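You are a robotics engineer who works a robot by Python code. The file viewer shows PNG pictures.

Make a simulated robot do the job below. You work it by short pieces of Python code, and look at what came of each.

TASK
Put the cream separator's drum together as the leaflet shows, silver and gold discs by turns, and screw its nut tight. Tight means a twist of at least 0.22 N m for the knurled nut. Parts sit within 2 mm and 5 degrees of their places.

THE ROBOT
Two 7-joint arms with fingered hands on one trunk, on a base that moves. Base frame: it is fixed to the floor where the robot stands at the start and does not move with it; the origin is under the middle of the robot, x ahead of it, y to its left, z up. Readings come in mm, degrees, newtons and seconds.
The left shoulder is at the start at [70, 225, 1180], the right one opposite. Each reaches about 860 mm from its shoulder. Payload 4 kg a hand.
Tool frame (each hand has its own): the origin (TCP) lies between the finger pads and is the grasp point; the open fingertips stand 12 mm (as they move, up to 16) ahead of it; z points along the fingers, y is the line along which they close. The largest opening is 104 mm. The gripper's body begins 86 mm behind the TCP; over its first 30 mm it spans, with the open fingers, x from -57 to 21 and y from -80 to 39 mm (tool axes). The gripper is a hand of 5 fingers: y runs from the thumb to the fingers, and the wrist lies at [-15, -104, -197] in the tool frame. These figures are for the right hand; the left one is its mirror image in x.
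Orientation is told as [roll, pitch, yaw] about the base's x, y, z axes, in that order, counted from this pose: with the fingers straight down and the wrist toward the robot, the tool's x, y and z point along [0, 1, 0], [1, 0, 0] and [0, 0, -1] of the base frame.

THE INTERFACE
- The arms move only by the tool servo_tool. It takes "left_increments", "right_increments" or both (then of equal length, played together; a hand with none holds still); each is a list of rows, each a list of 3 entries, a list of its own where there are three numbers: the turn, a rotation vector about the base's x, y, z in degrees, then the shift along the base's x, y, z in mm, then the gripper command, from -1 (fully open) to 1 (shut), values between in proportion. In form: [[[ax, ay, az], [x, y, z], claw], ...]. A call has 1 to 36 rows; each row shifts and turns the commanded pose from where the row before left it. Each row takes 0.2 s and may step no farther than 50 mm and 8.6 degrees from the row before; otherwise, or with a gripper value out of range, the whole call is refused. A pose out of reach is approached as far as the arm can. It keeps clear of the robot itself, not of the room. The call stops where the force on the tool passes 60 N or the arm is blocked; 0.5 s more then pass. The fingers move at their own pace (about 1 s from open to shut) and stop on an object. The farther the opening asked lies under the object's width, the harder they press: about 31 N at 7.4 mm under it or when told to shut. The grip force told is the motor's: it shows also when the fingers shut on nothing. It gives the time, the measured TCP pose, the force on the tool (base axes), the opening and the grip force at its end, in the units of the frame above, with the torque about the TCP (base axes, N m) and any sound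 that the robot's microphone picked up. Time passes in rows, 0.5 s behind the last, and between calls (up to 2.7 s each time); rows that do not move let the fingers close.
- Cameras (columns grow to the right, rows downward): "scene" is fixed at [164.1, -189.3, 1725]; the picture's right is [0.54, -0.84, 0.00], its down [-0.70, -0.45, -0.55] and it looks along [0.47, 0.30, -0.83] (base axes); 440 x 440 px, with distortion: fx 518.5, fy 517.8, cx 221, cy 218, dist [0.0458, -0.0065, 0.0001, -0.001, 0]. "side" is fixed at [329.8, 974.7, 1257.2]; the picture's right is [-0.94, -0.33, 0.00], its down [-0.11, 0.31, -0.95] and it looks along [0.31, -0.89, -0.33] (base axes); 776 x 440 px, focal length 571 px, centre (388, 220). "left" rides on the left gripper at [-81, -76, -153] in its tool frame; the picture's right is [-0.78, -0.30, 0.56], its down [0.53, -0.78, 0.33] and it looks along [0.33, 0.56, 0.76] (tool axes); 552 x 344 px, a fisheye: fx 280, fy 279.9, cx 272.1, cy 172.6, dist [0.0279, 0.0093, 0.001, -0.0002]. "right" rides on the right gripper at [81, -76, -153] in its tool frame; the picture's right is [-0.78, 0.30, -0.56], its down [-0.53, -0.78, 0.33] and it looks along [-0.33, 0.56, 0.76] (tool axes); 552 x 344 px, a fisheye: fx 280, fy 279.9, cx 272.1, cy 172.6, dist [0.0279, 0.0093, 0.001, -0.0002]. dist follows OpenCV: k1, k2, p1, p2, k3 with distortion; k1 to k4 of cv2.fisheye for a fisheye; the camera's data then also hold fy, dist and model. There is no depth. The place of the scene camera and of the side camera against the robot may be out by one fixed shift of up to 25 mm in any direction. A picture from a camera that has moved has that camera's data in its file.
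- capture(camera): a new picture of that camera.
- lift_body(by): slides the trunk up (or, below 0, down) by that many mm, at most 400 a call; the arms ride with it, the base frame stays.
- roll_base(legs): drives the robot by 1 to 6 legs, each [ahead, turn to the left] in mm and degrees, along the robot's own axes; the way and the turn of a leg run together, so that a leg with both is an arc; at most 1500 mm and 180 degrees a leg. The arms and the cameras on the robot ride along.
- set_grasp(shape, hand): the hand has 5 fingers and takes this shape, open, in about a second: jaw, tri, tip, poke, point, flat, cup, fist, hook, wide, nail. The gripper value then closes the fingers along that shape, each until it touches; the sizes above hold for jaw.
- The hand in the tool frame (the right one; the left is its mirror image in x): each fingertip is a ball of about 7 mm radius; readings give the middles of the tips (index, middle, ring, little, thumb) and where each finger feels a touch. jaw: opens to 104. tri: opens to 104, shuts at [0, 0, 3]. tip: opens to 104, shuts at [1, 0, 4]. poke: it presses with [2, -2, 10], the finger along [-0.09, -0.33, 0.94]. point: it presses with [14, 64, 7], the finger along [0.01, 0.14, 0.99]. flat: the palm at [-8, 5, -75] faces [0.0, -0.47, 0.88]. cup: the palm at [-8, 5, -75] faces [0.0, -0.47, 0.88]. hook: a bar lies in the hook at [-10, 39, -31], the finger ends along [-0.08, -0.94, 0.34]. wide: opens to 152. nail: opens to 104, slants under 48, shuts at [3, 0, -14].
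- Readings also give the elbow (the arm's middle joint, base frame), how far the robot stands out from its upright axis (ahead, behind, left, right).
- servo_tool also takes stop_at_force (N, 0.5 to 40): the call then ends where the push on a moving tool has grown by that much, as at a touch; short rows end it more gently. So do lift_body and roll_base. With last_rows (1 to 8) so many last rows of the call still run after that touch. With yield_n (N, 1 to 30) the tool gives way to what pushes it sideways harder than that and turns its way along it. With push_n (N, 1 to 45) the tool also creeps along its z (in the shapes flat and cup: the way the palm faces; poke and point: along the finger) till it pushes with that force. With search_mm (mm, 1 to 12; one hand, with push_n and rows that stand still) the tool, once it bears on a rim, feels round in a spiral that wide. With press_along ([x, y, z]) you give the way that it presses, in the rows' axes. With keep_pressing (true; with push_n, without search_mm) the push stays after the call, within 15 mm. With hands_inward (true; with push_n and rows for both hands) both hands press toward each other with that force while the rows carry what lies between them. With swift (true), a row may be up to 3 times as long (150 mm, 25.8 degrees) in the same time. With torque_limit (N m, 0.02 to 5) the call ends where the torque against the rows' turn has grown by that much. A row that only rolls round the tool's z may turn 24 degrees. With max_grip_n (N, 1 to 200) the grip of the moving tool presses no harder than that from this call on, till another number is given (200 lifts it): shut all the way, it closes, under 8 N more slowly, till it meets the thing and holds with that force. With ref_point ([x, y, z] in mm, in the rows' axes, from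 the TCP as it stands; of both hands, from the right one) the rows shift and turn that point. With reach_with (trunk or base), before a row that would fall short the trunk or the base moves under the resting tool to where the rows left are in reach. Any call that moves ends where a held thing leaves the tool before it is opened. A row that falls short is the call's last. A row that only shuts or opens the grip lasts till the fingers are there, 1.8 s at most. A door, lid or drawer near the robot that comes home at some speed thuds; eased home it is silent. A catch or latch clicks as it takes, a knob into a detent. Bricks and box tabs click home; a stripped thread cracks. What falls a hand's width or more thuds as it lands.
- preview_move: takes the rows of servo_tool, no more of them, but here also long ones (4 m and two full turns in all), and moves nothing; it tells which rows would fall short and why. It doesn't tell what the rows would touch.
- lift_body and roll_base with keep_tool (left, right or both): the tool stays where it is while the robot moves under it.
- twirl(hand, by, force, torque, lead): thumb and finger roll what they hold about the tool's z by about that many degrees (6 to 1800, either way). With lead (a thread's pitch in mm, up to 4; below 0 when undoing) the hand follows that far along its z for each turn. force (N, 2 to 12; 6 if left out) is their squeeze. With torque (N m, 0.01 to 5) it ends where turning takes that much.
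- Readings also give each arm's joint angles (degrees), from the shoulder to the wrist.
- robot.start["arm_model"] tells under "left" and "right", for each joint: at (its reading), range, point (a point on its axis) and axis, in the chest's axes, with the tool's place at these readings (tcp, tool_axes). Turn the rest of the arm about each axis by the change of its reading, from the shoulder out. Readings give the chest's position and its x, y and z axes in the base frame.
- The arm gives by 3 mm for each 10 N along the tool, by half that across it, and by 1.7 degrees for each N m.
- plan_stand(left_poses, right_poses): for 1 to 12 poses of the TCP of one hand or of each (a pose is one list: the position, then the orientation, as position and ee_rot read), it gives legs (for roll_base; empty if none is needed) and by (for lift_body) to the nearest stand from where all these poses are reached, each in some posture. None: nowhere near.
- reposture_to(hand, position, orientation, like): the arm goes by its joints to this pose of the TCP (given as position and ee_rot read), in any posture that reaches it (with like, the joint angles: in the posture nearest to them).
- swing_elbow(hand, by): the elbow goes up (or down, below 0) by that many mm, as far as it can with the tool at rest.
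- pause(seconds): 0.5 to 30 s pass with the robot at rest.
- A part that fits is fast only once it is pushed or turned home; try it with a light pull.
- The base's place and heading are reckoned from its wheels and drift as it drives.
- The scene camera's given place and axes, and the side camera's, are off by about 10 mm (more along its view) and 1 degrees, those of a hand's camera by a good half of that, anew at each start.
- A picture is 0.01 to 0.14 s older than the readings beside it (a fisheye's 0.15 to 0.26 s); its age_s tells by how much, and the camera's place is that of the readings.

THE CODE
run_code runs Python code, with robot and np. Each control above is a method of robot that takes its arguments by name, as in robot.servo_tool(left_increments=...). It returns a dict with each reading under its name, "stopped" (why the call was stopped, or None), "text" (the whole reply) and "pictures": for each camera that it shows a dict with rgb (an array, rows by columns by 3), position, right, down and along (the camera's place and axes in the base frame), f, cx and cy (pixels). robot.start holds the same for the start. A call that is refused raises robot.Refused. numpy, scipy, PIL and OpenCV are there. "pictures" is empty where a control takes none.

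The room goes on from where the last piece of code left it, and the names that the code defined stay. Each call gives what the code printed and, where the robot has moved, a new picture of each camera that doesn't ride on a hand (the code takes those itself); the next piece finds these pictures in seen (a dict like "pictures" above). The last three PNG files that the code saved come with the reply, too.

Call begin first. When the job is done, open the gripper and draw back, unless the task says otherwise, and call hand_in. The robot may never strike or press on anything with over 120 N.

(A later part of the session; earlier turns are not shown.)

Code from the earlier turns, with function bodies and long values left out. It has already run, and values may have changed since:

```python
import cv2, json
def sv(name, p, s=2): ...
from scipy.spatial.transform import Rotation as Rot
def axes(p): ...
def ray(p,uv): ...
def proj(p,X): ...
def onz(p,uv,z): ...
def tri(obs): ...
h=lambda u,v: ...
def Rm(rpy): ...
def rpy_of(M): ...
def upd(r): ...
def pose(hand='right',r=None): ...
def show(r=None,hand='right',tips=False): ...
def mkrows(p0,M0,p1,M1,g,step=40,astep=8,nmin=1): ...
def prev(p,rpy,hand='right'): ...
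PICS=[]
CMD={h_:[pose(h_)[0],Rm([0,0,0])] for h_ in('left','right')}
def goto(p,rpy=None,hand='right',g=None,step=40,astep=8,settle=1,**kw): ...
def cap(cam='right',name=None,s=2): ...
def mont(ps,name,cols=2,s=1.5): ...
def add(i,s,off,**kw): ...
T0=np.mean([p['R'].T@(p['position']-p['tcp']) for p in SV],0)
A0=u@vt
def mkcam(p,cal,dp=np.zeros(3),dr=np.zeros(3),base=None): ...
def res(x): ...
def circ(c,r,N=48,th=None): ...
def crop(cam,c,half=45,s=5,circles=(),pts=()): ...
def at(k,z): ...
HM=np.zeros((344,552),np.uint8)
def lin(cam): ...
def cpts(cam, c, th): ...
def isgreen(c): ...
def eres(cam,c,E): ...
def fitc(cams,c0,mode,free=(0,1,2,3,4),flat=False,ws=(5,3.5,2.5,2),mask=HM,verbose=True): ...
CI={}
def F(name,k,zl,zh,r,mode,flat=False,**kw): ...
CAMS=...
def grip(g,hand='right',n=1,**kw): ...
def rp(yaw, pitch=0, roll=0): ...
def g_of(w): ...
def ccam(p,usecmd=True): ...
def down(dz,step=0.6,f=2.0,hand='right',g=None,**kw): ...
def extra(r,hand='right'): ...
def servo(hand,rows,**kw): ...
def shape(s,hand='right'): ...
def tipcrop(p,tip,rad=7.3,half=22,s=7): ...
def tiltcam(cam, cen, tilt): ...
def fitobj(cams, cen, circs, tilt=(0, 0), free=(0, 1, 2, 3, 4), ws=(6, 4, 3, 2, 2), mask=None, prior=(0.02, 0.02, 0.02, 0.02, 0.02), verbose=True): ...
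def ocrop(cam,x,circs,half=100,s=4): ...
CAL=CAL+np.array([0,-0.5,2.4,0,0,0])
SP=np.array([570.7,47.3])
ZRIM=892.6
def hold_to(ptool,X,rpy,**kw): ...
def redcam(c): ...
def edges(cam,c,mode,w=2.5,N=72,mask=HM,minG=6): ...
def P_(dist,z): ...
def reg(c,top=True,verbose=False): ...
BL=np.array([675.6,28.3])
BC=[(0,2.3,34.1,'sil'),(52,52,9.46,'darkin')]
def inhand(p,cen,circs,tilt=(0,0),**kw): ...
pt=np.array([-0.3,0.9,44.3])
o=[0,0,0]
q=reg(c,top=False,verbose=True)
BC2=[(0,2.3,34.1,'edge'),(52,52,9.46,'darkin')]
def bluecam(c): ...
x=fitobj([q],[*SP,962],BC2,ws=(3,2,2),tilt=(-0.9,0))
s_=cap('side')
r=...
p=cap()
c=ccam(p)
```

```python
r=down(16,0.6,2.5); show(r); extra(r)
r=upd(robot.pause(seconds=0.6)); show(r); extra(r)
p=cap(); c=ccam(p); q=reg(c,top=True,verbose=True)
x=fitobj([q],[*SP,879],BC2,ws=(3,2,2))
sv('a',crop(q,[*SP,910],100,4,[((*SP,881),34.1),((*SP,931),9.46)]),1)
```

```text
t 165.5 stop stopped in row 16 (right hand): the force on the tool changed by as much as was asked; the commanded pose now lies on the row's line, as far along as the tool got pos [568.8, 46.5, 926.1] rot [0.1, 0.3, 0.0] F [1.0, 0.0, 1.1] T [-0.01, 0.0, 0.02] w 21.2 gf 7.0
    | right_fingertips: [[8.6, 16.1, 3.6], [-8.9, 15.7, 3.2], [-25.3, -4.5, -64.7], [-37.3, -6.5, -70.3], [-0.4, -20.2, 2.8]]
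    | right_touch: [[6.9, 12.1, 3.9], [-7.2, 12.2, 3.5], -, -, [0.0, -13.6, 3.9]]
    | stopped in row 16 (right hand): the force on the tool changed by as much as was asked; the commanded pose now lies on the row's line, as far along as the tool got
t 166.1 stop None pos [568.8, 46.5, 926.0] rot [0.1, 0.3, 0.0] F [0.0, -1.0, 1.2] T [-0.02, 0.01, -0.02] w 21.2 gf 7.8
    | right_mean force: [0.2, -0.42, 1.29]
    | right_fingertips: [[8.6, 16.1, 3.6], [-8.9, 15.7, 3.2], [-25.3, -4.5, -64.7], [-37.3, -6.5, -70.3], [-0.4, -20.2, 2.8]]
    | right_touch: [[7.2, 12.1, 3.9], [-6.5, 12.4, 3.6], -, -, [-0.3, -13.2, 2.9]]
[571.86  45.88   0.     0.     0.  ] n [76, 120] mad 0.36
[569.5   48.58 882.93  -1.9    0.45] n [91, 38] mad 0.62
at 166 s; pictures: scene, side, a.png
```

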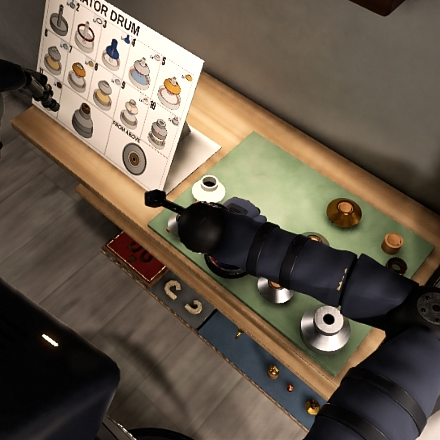

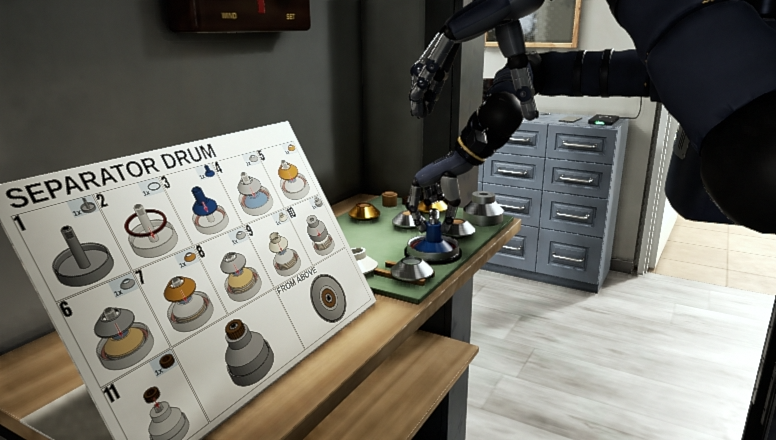

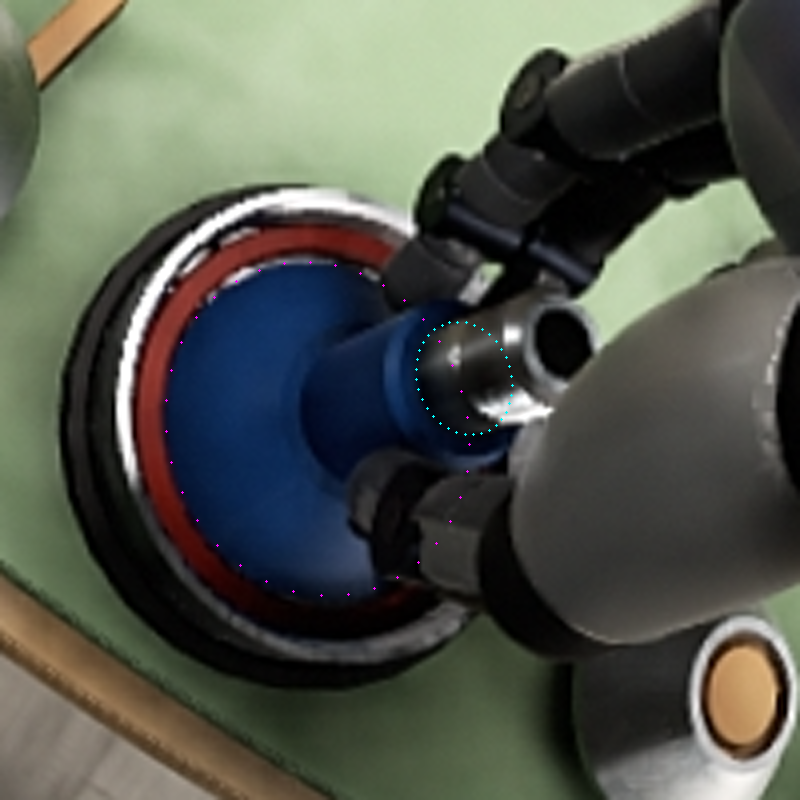

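```python
r=goto(CMD['right'][0]+[0,0,2],step=1,settle=0)
r=goto(CMD['right'][0]+[1.4,-0.4,0],step=0.7,settle=2); show(r); extra(r)
r=down(8,0.5,2.5); show(r); extra(r); print(CMD['right'][0])
p=cap(); c=ccam(p); sv('a',crop(c,[*SP,910],100,4),1)
```

```text
t 167.9 stop None pos [569.6, 47.5, 925.9] rot [0.1, 0.3, 0.0] F [0.7, -0.3, 0.9] T [-0.01, 0.01, 0.0] w 21.2 gf 7.7
    | right_mean force: [-0.49, 0.05, -0.59]
    | right_fingertips: [[8.6, 16.1, 3.6], [-8.9, 15.7, 3.2], [-25.3, -4.5, -64.7], [-37.3, -6.5, -70.3], [-0.4, -20.2, 2.8]]
    | right_touch: [[6.8, 10.6, 3.6], [-7.4, 11.7, 2.6], -, -, [0.0, -13.3, 3.3]]
t 169.7 stop stopped in row 7 (right hand): the force on the tool changed by as much as was asked; the commanded pose now lies on the row's line, as far along as the tool got pos [571.4, 47.6, 925.8] rot [0.1, 0.3, 0.0] F [0.8, -0.4, 0.5] T [-0.04, 0.01, 0.02] w 21.6 gf 7.2
    | right_fingertips: [[8.6, 16.1, 3.6], [-8.9, 15.7, 3.2], [-25.3, -4.5, -64.7], [-37.3, -6.5, -70.3], [-0.4, -20.2, 2.8]]
    | right_touch: [[7.1, 11.9, 4.7], [-6.9, 11.5, 3.6], -, -, [-0.2, -14.6, 3.8]]
    | stopped in row 7 (right hand): the force on the tool changed by as much as was asked; the commanded pose now lies on the row's line, as far along as the tool got
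[570.49  47.44 925.3 ]
at 170 s; pictures: scene, side, a.png
```

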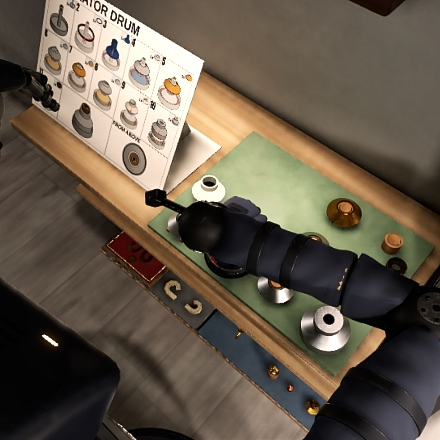

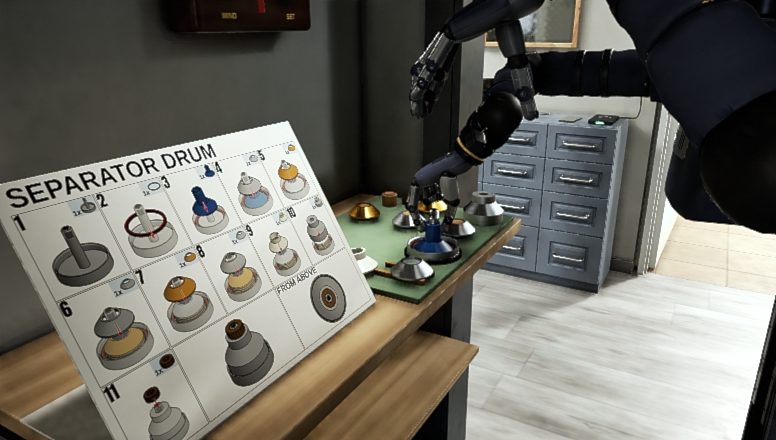

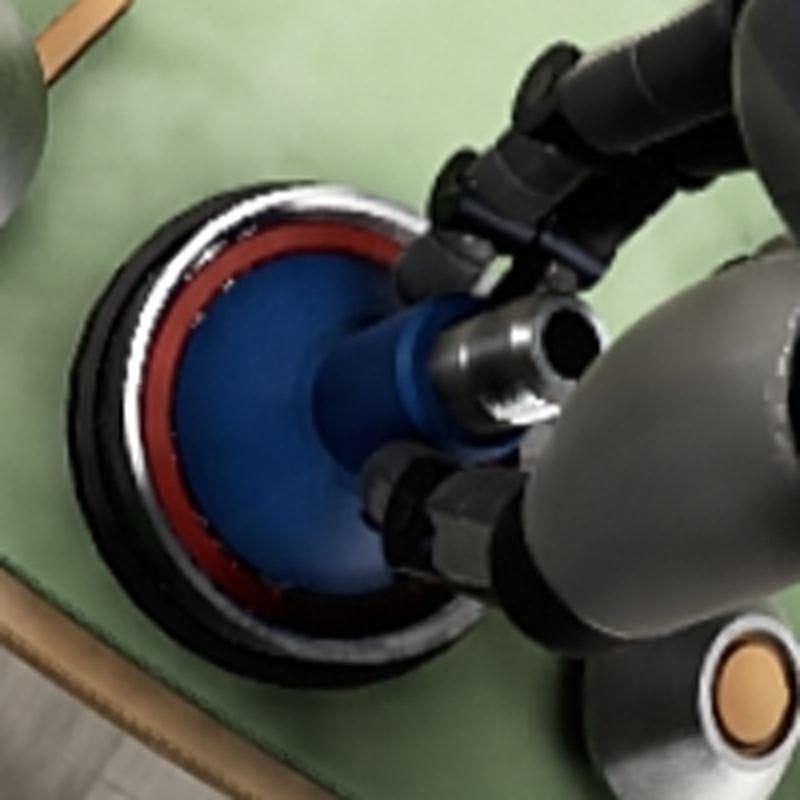

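```python
r=grip(0.1,n=3); show(r)
r=goto(CMD['right'][0]+[0,0,65],step=15); 
V=[]
for P,o_ in [([600,-20,1000],[0,0,0]),([660,20,1000],[0,0,15])]:
    r=goto(P,o_,g=-0.75,settle=2); V.append(ccam(cap()))
VR=[reg(c) for c in V]; print([q['shift'] for q in VR])
x=fitobj([bluecam(q) for q in VR],[*SP,880.5],[(2,2,34.1,'darkout')],ws=(3,2,2),mask=HM)
mont([crop(q,[*SP,900],70,5,[((*SP,882),34.1),((*SP,932.3),12)]) for q in VR],'a',2,1)
s_=cap('side'); sv('b',s_['rgb'][180:300,340:520],7)
```

```text
t 171.6 stop None pos [571.5, 47.8, 925.5] rot [0.1, 0.3, 0.0] F [-0.3, 0.8, 0.5] T [0.03, -0.01, -0.05] w 46.6 gf 0.0
[array([ 0.47, -0.38]), array([-0.2, -0.1])]
[572.14  47.35 877.51   2.87   0.8 ] n [120, 120] mad 0.19
at 175 s; pictures: scene, side, a.png, b.png
```

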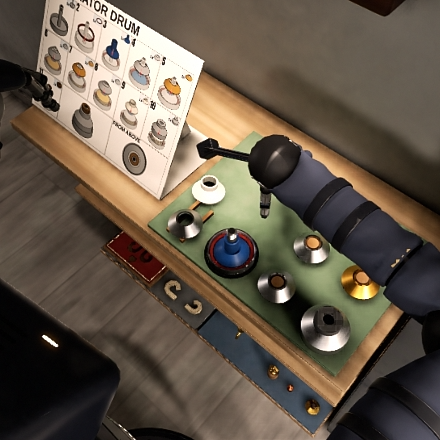

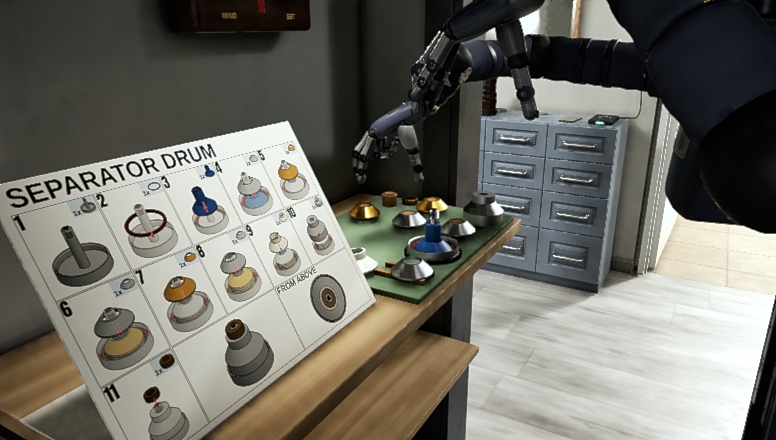

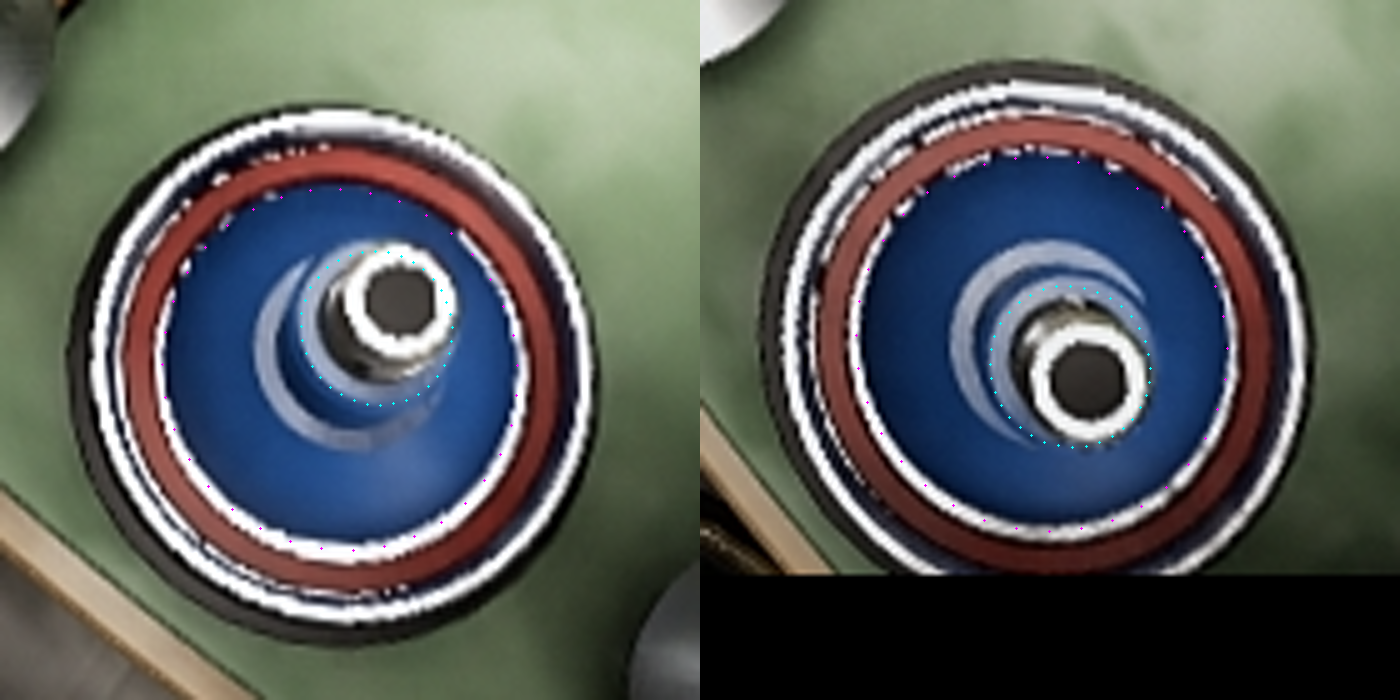

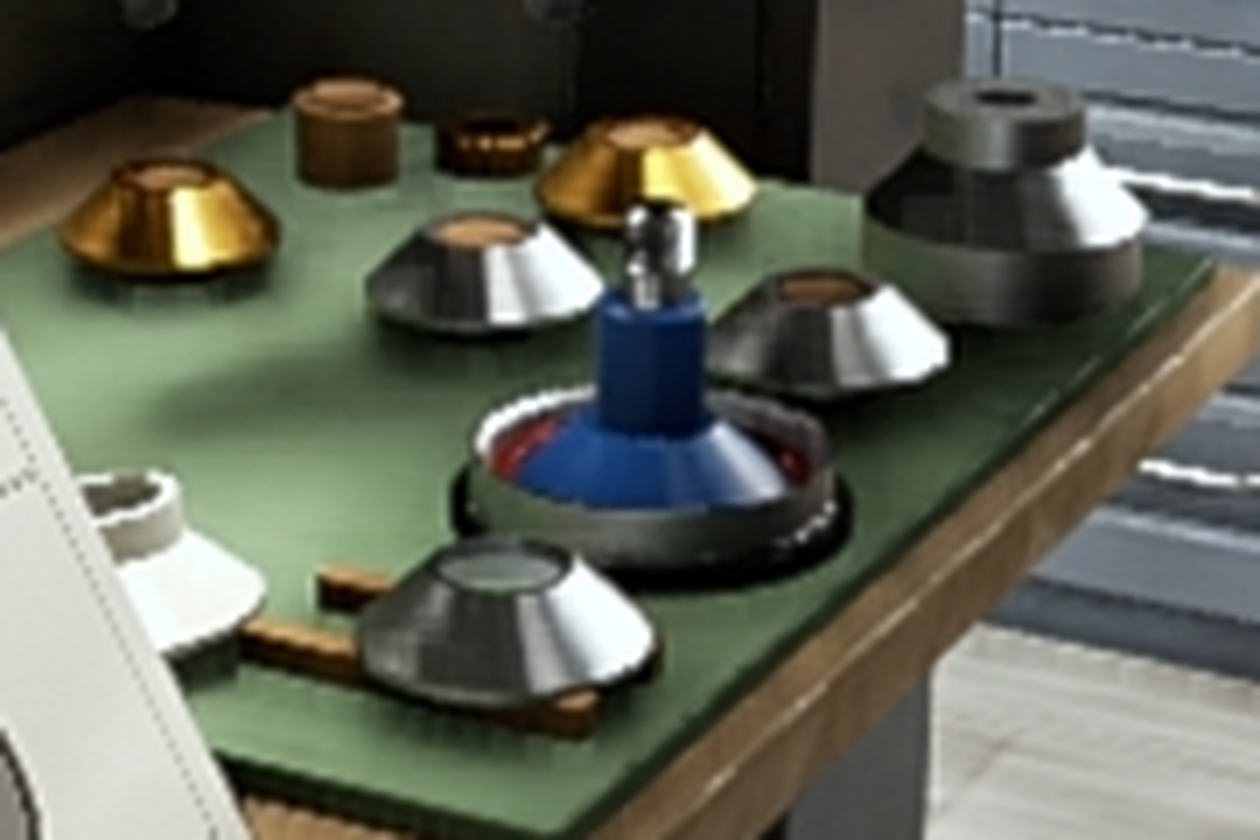

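```python
acc=np.mean([cap('side')['rgb'].astype(float) for i in range(3)],0)
# rectify the leaflet
src=np.float32([[11,215],[294,141],[372,299],[128,470]])
W,H=1500,1000
Hm=cv2.getPerspectiveTransform(src,np.float32([[20,20],[W-20,20],[W-20,H-20],[20,H-20]]))
im=cv2.warpPerspective(acc,Hm,(W,H),flags=cv2.INTER_CUBIC)
bg=cv2.GaussianBlur(cv2.dilate(cv2.GaussianBlur(im.mean(2),(0,0),6),np.ones((151,151))),(0,0),50)
sv('a',np.clip(im/bg[...,None]*235,0,255).astype(np.uint8),1)
for k in ('sn','sm','stick','gf','gn'):
    print(k,end=' '); fitc(CAMS,[*CI[k+'_rim'][0][:2],902,902,18],'edge',flat=True,ws=(2,1.5,1.5))
    print(k,end=' '); fitc(CAMS,[*CI[k+'_rim'][0][:2],902,902,15],'darkin',flat=True,ws=(2,1.5,1.5))
```

```text
sn [551.65 -59.5  904.17 904.17  17.84] n 561 views 11 mad 0.14
sn [551.7  -59.46 904.35 904.35  14.39] n 592 views 11 mad 0.17
sm [656.68 -78.48 904.27 904.27  17.91] n 614 views 13 mad 0.15
sm [656.79 -78.65 904.08 904.08  14.34] n 685 views 13 mad 0.16
stick [577.92 156.03 903.94 903.94  17.62] n 502 views 9 mad 0.15
stick [577.7  155.68 900.08 900.08  14.76] n 474 views 9 mad 0.31
gf [760.15 -96.43 904.13 904.13  16.45] n 540 views 10 mad 0.32
gf [761.73 -97.48 904.34 904.34  14.52] n 606 views 10 mad 0.21
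gn [ 637.46 -185.48  903.95  903.95   17.89] n 347 views 7 mad 0.13
gn [ 637.32 -185.55  904.16  904.16   14.5 ] n 460 views 8 mad 0.13
at 175 s; pictures: a.png
```

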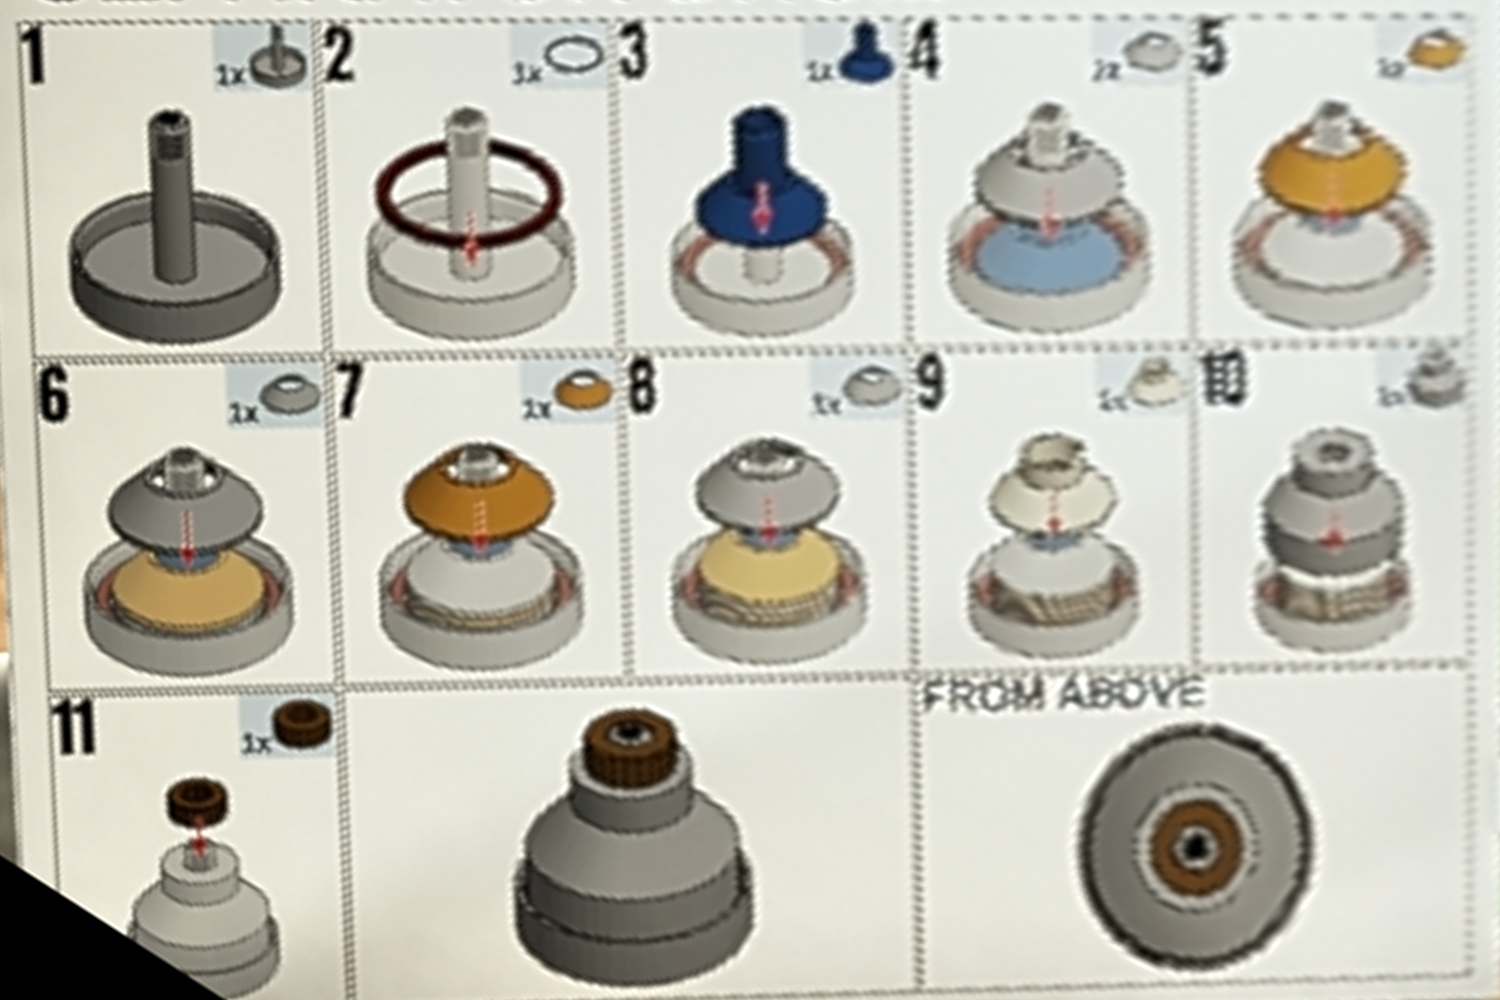

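```python
DP={k:CI[k+'_rim'][0][:2]-[0.4,0] for k in ('sn','sm','stick','gf','gn')}
DC=[(-1,1.3,34.15,'sil'),(18.1,18.1,17.85,'edge')]   # origin: middle of the rim band
ZD=883.7
def approach_disc(k,yaw=0):
    o=[0,-0.6,yaw]; tp=np.array([0,0.7,3.45])
    r=goto([*CMD['right'][0][:2],max(CMD['right'][0][2],985)]) if CMD['right'][0][2]<984 else None
    r=hold_to(tp,[*DP[k],982],o,g=-0.58); r=hold_to(tp,[*DP[k],915],o,step=25,settle=2)
    p=cap(); c=ccam(p); x=fitobj([c],[*DP[k],ZD],DC,free=(0,1),ws=(4,2,2)); cen=x[:2] if np.linalg.norm(x[:2]-DP[k])<3 else DP[k]
    r=hold_to(tp,[*cen,ZD+8],o,step=12,settle=0); r=hold_to(tp,[*cen,ZD-0.3],o,step=2,settle=1,stop_at_force=2.5); show(r); extra(r)
    p=cap(); c=ccam(p); x=fitobj([c],[*cen,ZD],DC,free=(0,1,2),ws=(3,2,2)); return c,x
c,x=approach_disc('sn')
sv('a',ocrop(c,x,DC,100),1)
s_=cap('side'); sv('b',s_['rgb'][150:280,390:520],6)
```

```text
[552.4  -59.88 883.7    0.     0.  ] n [50, 118] mad 0.16
t 179.9 stop None pos [552.0, -58.9, 886.1] rot [0.1, -0.6, -0.1] F [-0.8, 0.4, 0.1] T [-0.01, 0.0, 0.04] w 83.4 gf 0.1
    | right_fingertips: [[8.6, 48.7, 4.3], [-9.2, 48.2, 4.2], [-24.4, -6.4, -55.9], [-35.5, -7.6, -62.1], [0.1, -49.1, 2.9]]
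[552.8  -60.02 882.18   0.     0.  ] n [49, 97] mad 0.16
at 180 s; pictures: scene, side, a.png, b.png
```

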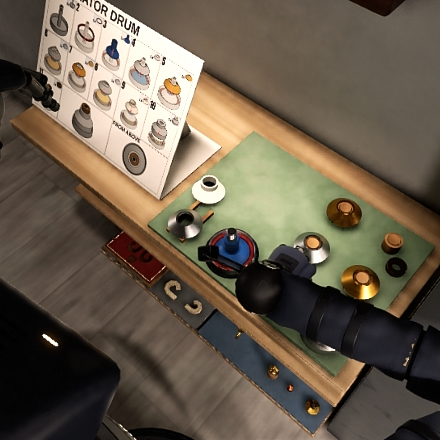

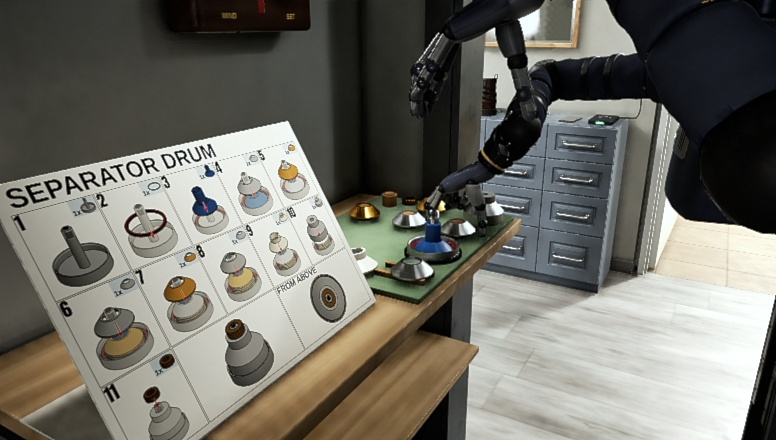

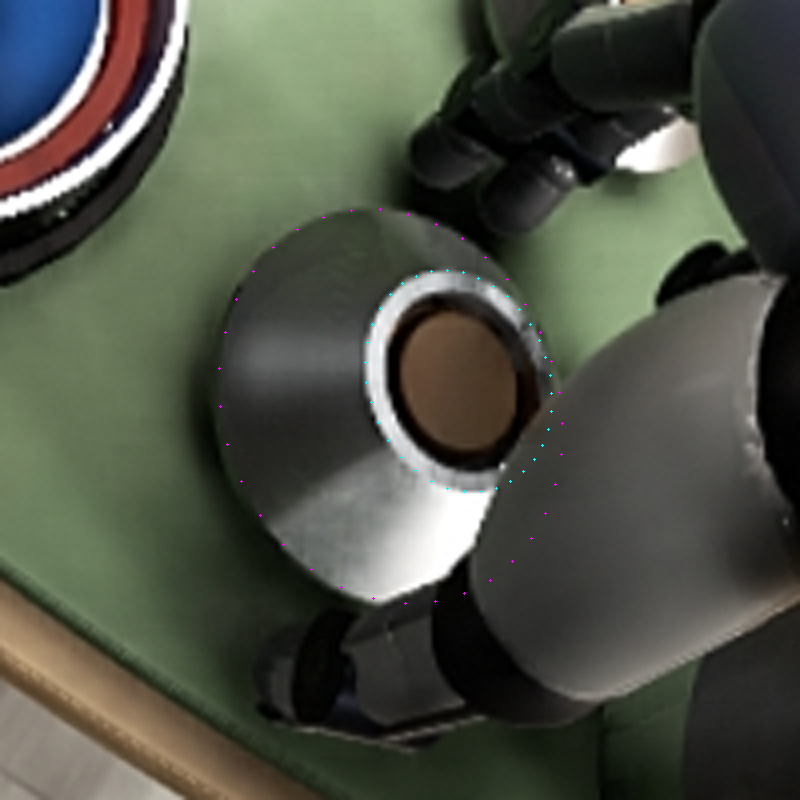

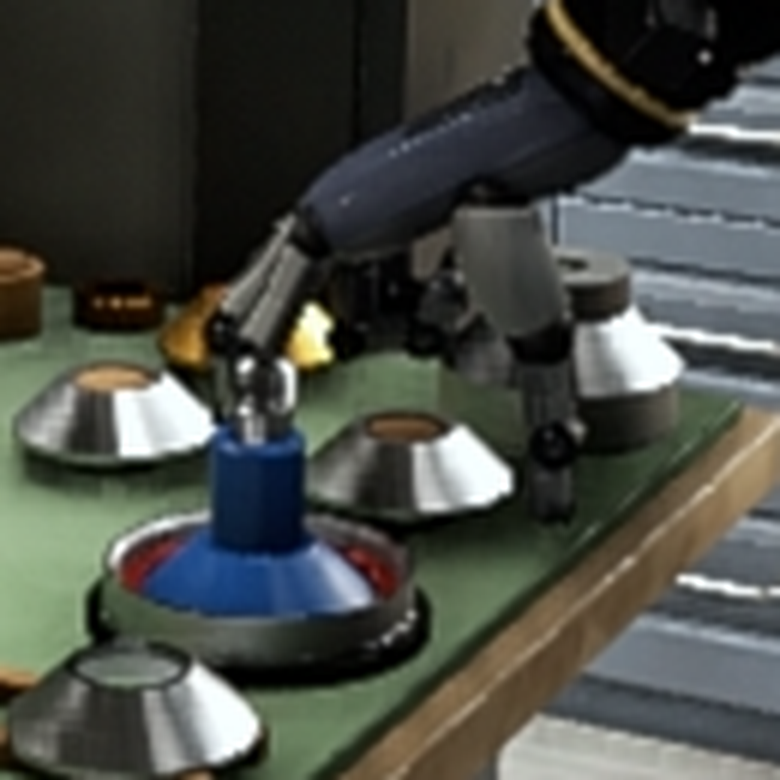

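```python
def close_disc(x,f=6):
    r=grip(1,n=3,max_grip_n=f); show(r); extra(r)
    r=goto(CMD['right'][0]+[0,0,10],step=2,settle=2); show(r); extra(r)
    if r['stopped']: return None
    p=cap(); return inhand(p,x[:3]+[0,0,10],DC,ws=(4,3,2,2))
c,x,pt,ax=close_disc(x)
sv('a',ocrop(c,x,DC,100),1)
```

```text
t 182.0 stop None pos [551.6, -59.4, 886.2] rot [0.1, -0.6, -0.1] F [0.7, -0.4, 0.3] T [0.03, -0.04, 0.0] w 62.2 gf 6.4
    | right_mean force: [0.04, -0.18, 0.05]
    | right_fingertips: [[9.0, 35.8, 3.6], [-9.8, 36.6, 4.3], [-24.3, -6.9, -62.9], [-36.4, -7.7, -68.9], [0.0, -40.7, 3.3]]
    | right_touch: [[7.3, 31.0, 3.8], [-7.8, 31.3, 3.9], -, -, [-0.4, -34.6, 3.0]]
t 183.5 stop None pos [552.8, -59.2, 896.7] rot [0.1, -0.6, -0.1] F [-0.4, -0.4, -0.1] T [0.02, -0.01, -0.01] w 62.4 gf 6.6
    | right_mean force: [0.14, 0.35, -0.59]
    | right_fingertips: [[9.0, 35.8, 3.6], [-9.8, 36.6, 4.3], [-25.0, -4.9, -64.4], [-37.1, -6.3, -70.7], [0.0, -40.7, 3.3]]
    | right_touch: [[6.9, 30.5, 3.8], [-7.8, 30.6, 3.4], -, -, [0.1, -35.6, 3.0]]
[558.4  -61.41 883.53   4.85  -3.86] n [23, 111] mad 0.27
  in tool [-1.96  6.   13.25] axis [-4.78 -3.25]
at 184 s; pictures: scene, side, a.png
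```

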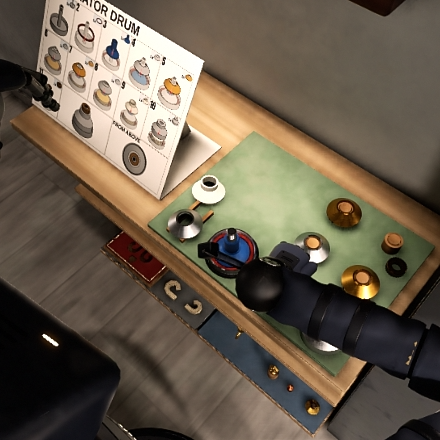

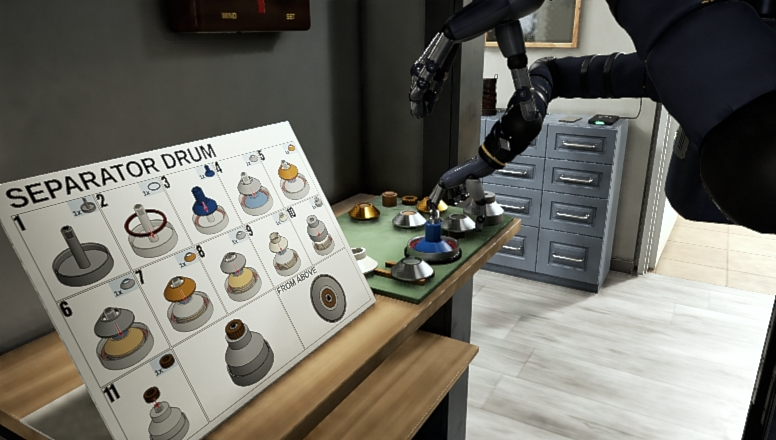

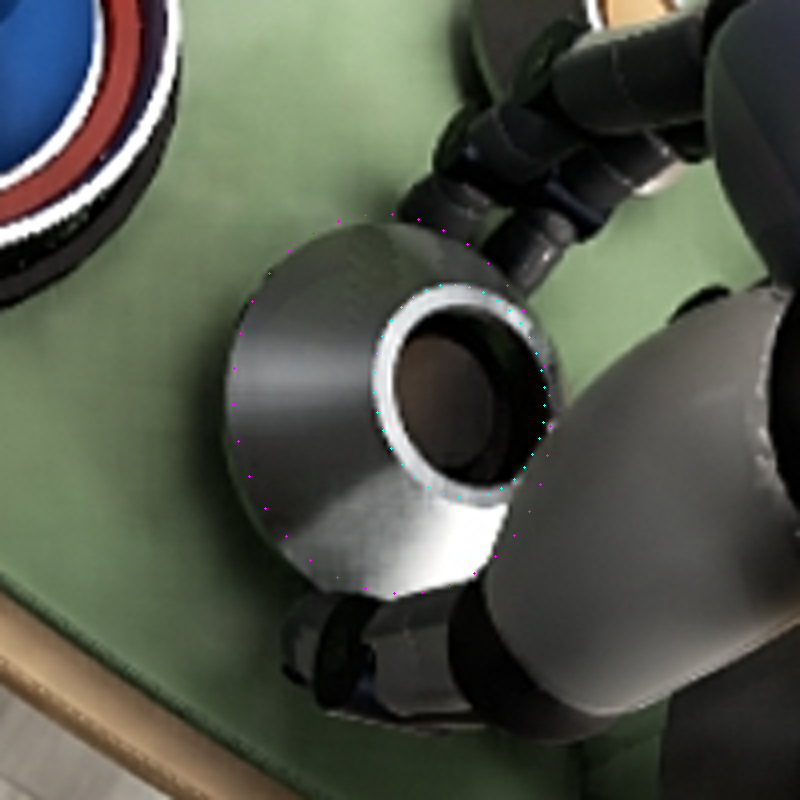

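```python
DC=[(-1,1.3,34.15,'edge'),(18.1,18.1,17.85,'darkout'),(18.1,18.1,14.5,'darkin')]
p=PICS[-1]
PR=(0.1,0.1,1,1,1)
c,x,pt,ax=inhand(p,p['tcp']+p['R']@[0,-0.8,3.4],DC,ws=(3,2,1.5),prior=PR)
a1=ocrop(c,x,DC,80,5)
o=[0,-0.6,0]
r=goto([*CMD['right'][0][:2],985],step=15); show(r)
r=hold_to(pt,[*SP,975],o,step=15); r=hold_to(pt,[*SP,952],o,step=6,settle=2); show(r); extra(r)
p=cap(); c=ccam(p); q=reg(c,top=False,verbose=True); print('shift',q['shift'])
x=fitobj([q],[*SP,952],DC,ws=(3,2,1.5),prior=PR); print('offset',x[:2]-SP)
mont([a1,ocrop(q,x,DC,100,4)],'a',2,1)
```

```text
[551.88 -59.42 893.89  -0.67  -0.33] n [73, 73, 120] mad 0.16
  in tool [ 0.04 -0.42  2.82] axis [0.74 0.27]
t 185.1 stop None pos [553.1, -60.8, 986.0] rot [0.2, -0.6, -0.1] F [-0.5, -0.3, -1.2] T [-0.03, -0.01, 0.01] w 62.4 gf 5.8
t 188.5 stop None pos [571.5, 46.6, 954.3] rot [0.1, -0.6, -0.1] F [0.3, -0.8, 0.5] T [-0.02, -0.01, 0.01] w 62.4 gf 6.0
    | right_mean force: [0.25, 0.15, -0.49]
    | right_fingertips: [[9.0, 35.8, 3.6], [-9.8, 36.6, 4.3], [-25.0, -4.9, -64.4], [-37.1, -6.3, -70.7], [0.0, -40.7, 3.3]]
    | right_touch: [[7.2, 31.0, 4.5], [-7.3, 31.5, 3.7], -, -, [1.2, -35.4, 3.5]]
[571.42  45.7    0.     0.     0.  ] n [59] mad 0.16
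shift [ 0.72 -1.6 ]
[569.06  49.11 953.05   1.78  -0.2 ] n [77, 32] mad 0.32
offset [-1.64  1.81]
at 189 s; pictures: scene, side, a.png
```

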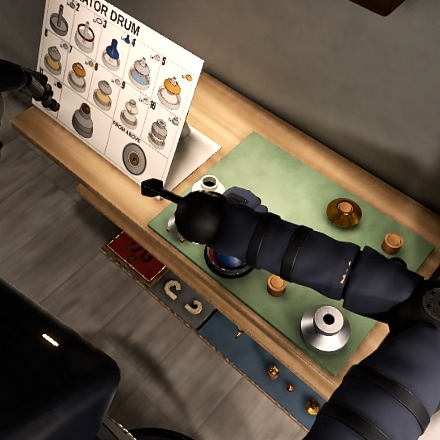

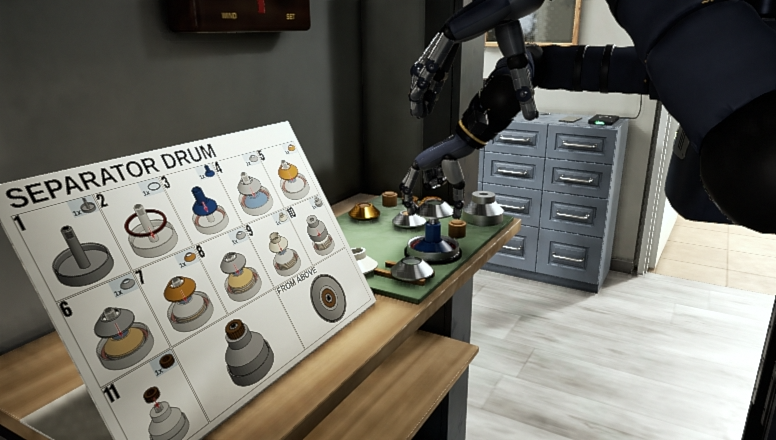

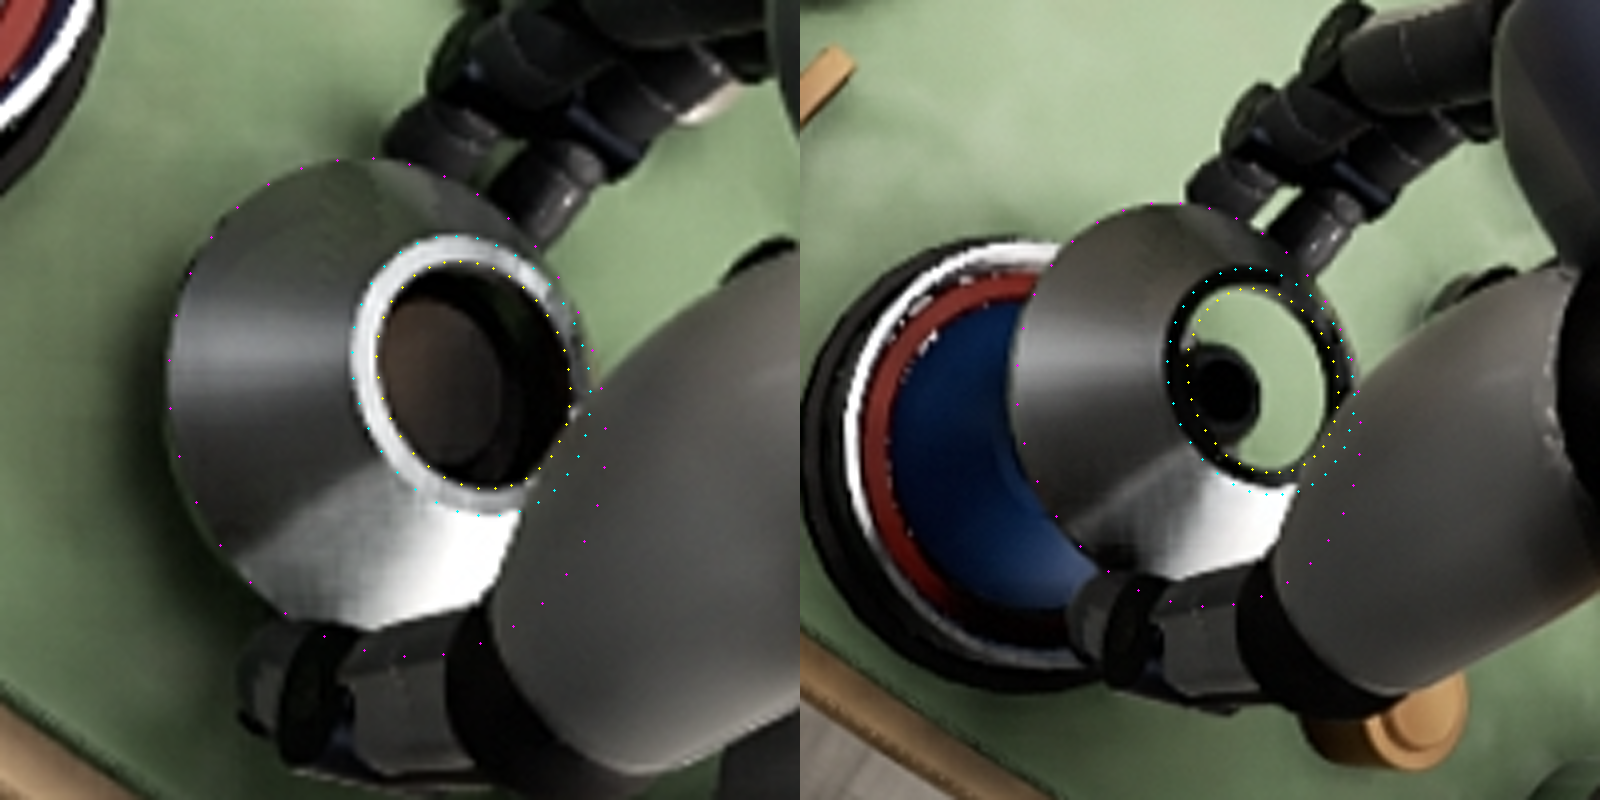

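```python
AX=np.array([571.9,46.4])
r=hold_to(pt,[*AX,926],o,step=3,stop_at_force=2.5,settle=1); show(r)
p=cap(); c=ccam(p); q=reg(c,top=True,verbose=True); a1=crop(c,[*SP,925],100,4)
if not r['stopped']:
    r=down(20,0.8,2.0); show(r); extra(r)
p=cap(); c=ccam(p); mont([a1,crop(c,[*SP,915],100,4)],'a',2,1)
s_=cap('side'); sv('b',s_['rgb'][160:290,370:500],6)
```

```text
t 190.8 stop None pos [571.1, 47.3, 928.2] rot [0.2, -0.6, 0.0] F [0.4, -0.4, -0.2] T [-0.02, 0.03, -0.02] w 62.5 gf 6.2
[570.62  47.65   0.     0.     0.  ] n [68, 120] mad 0.12
t 196.3 stop None pos [570.9, 46.2, 907.8] rot [0.1, -0.6, -0.1] F [0.2, 0.9, -0.1] T [-0.05, 0.01, -0.03] w 62.0 gf 5.6
    | right_fingertips: [[8.3, 36.5, 4.7], [-9.8, 36.6, 4.3], [-25.1, -4.3, -65.2], [-37.1, -6.3, -70.7], [0.0, -40.7, 3.3]]
    | right_touch: [[8.5, 31.4, 2.4], [-6.7, 31.9, 3.8], -, -, [0.2, -35.5, 3.2]]
at 196 s; pictures: scene, side, a.png, b.png
```

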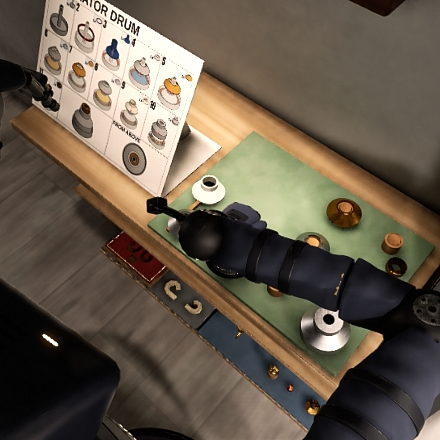

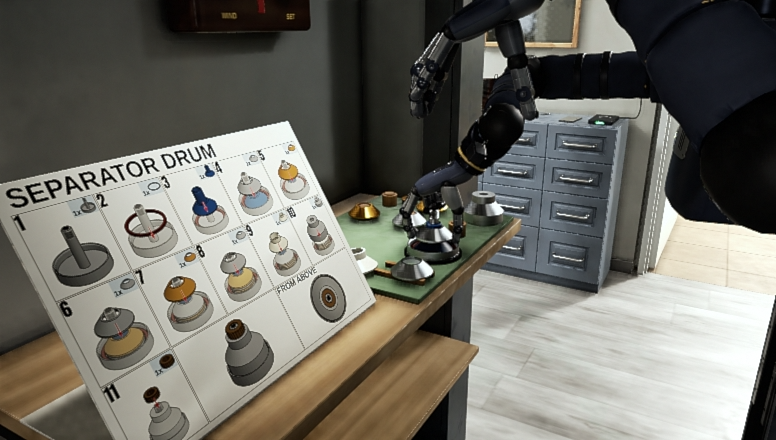

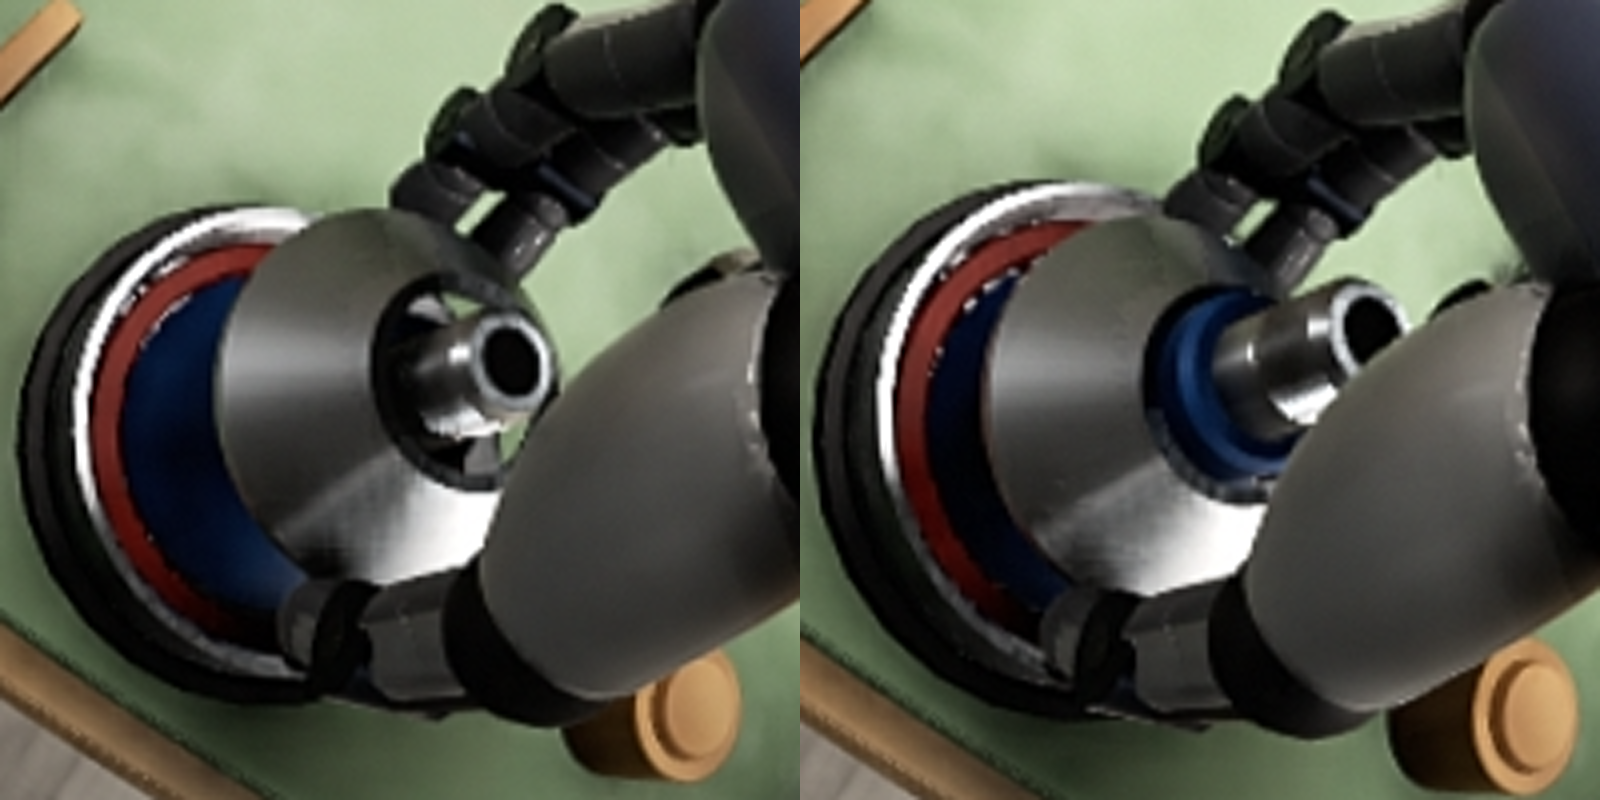

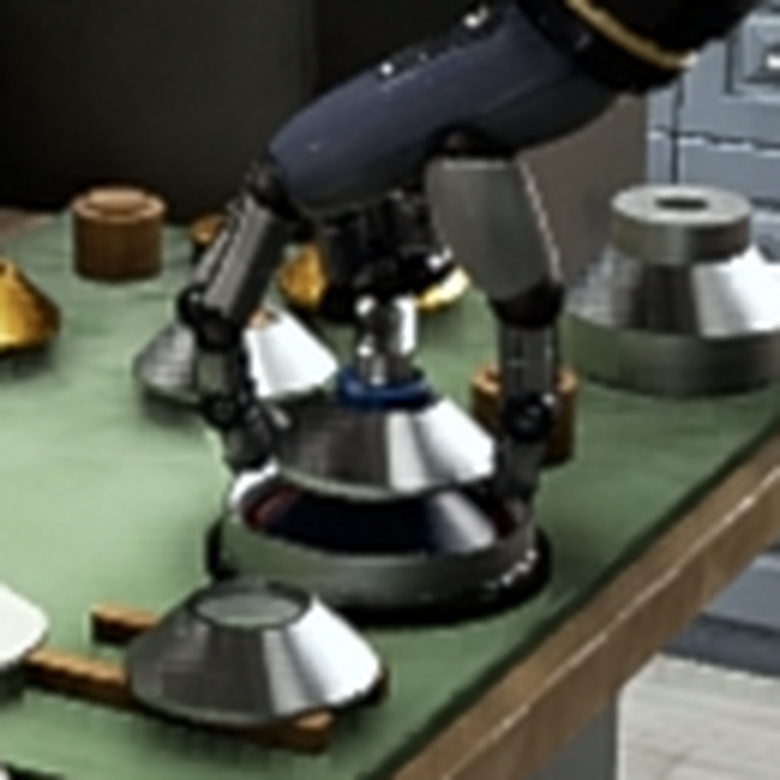

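```python
r=down(9,0.5,1.5); show(r); extra(r)
r=goto(CMD['right'][0]+[0,0,1.2],step=1,settle=1)
r=grip(-0.55,n=3); show(r); extra(r)
r=goto([*CMD['right'][0][:2],990],step=20)
def inspect(views=(([600,-20,1000],[0,0,0]),)):
    V=[]
    for P,o_ in views:
        r=goto(P,o_,settle=2); V.append(ccam(cap()))
    return [reg(c) for c in V]
VR=inspect((([600,-20,1000],[0,0,0]),([575,-40,1000],[0,-25,0])))
x=fitobj(VR,[*SP,886],DC[:2],ws=(4,3,2),mask=HM)
mont([ocrop(q,x,DC,70,5) for q in VR],'a',2,1)
s_=cap('side'); sv('b',s_['rgb'][180:290,380:490],7)
```

```text
t 199.3 stop stopped in row 12 (right hand): the force on the tool changed by as much as was asked; the commanded pose now lies on the row's line, as far along as the tool got pos [572.1, 47.7, 904.0] rot [0.1, -0.5, -0.1] F [0.1, 0.1, 0.8] T [0.03, 0.03, -0.01] w 62.0 gf 5.6
    | right_fingertips: [[8.3, 36.5, 4.7], [-9.8, 36.6, 4.3], [-25.1, -4.3, -65.2], [-37.1, -6.3, -70.7], [-1.3, -41.7, 3.3]]
    | right_touch: [[7.9, 31.4, 2.8], [-6.5, 31.0, 2.8], -, -, [0.3, -36.5, 4.0]]
    | stopped in row 12 (right hand): the force on the tool changed by as much as was asked; the commanded pose now lies on the row's line, as far along as the tool got
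t 201.7 stop None pos [572.2, 46.0, 906.1] rot [-0.3, -0.7, -0.2] F [-0.8, 0.0, 0.7] T [0.0, 0.0, 0.0] w 80.6 gf 0.2
    | right_mean force: [0.23, 0.16, -0.2]
    | right_fingertips: [[8.4, 47.0, 4.0], [-9.4, 47.1, 4.3], [-25.1, -6.4, -55.5], [-36.0, -8.9, -61.4], [-0.7, -48.6, 3.3]]
[571.5   47.54 886.87  -0.5   -2.48] n [110, 100, 101, 45] mad 0.42
at 206 s; pictures: scene, side, a.png, b.png
```

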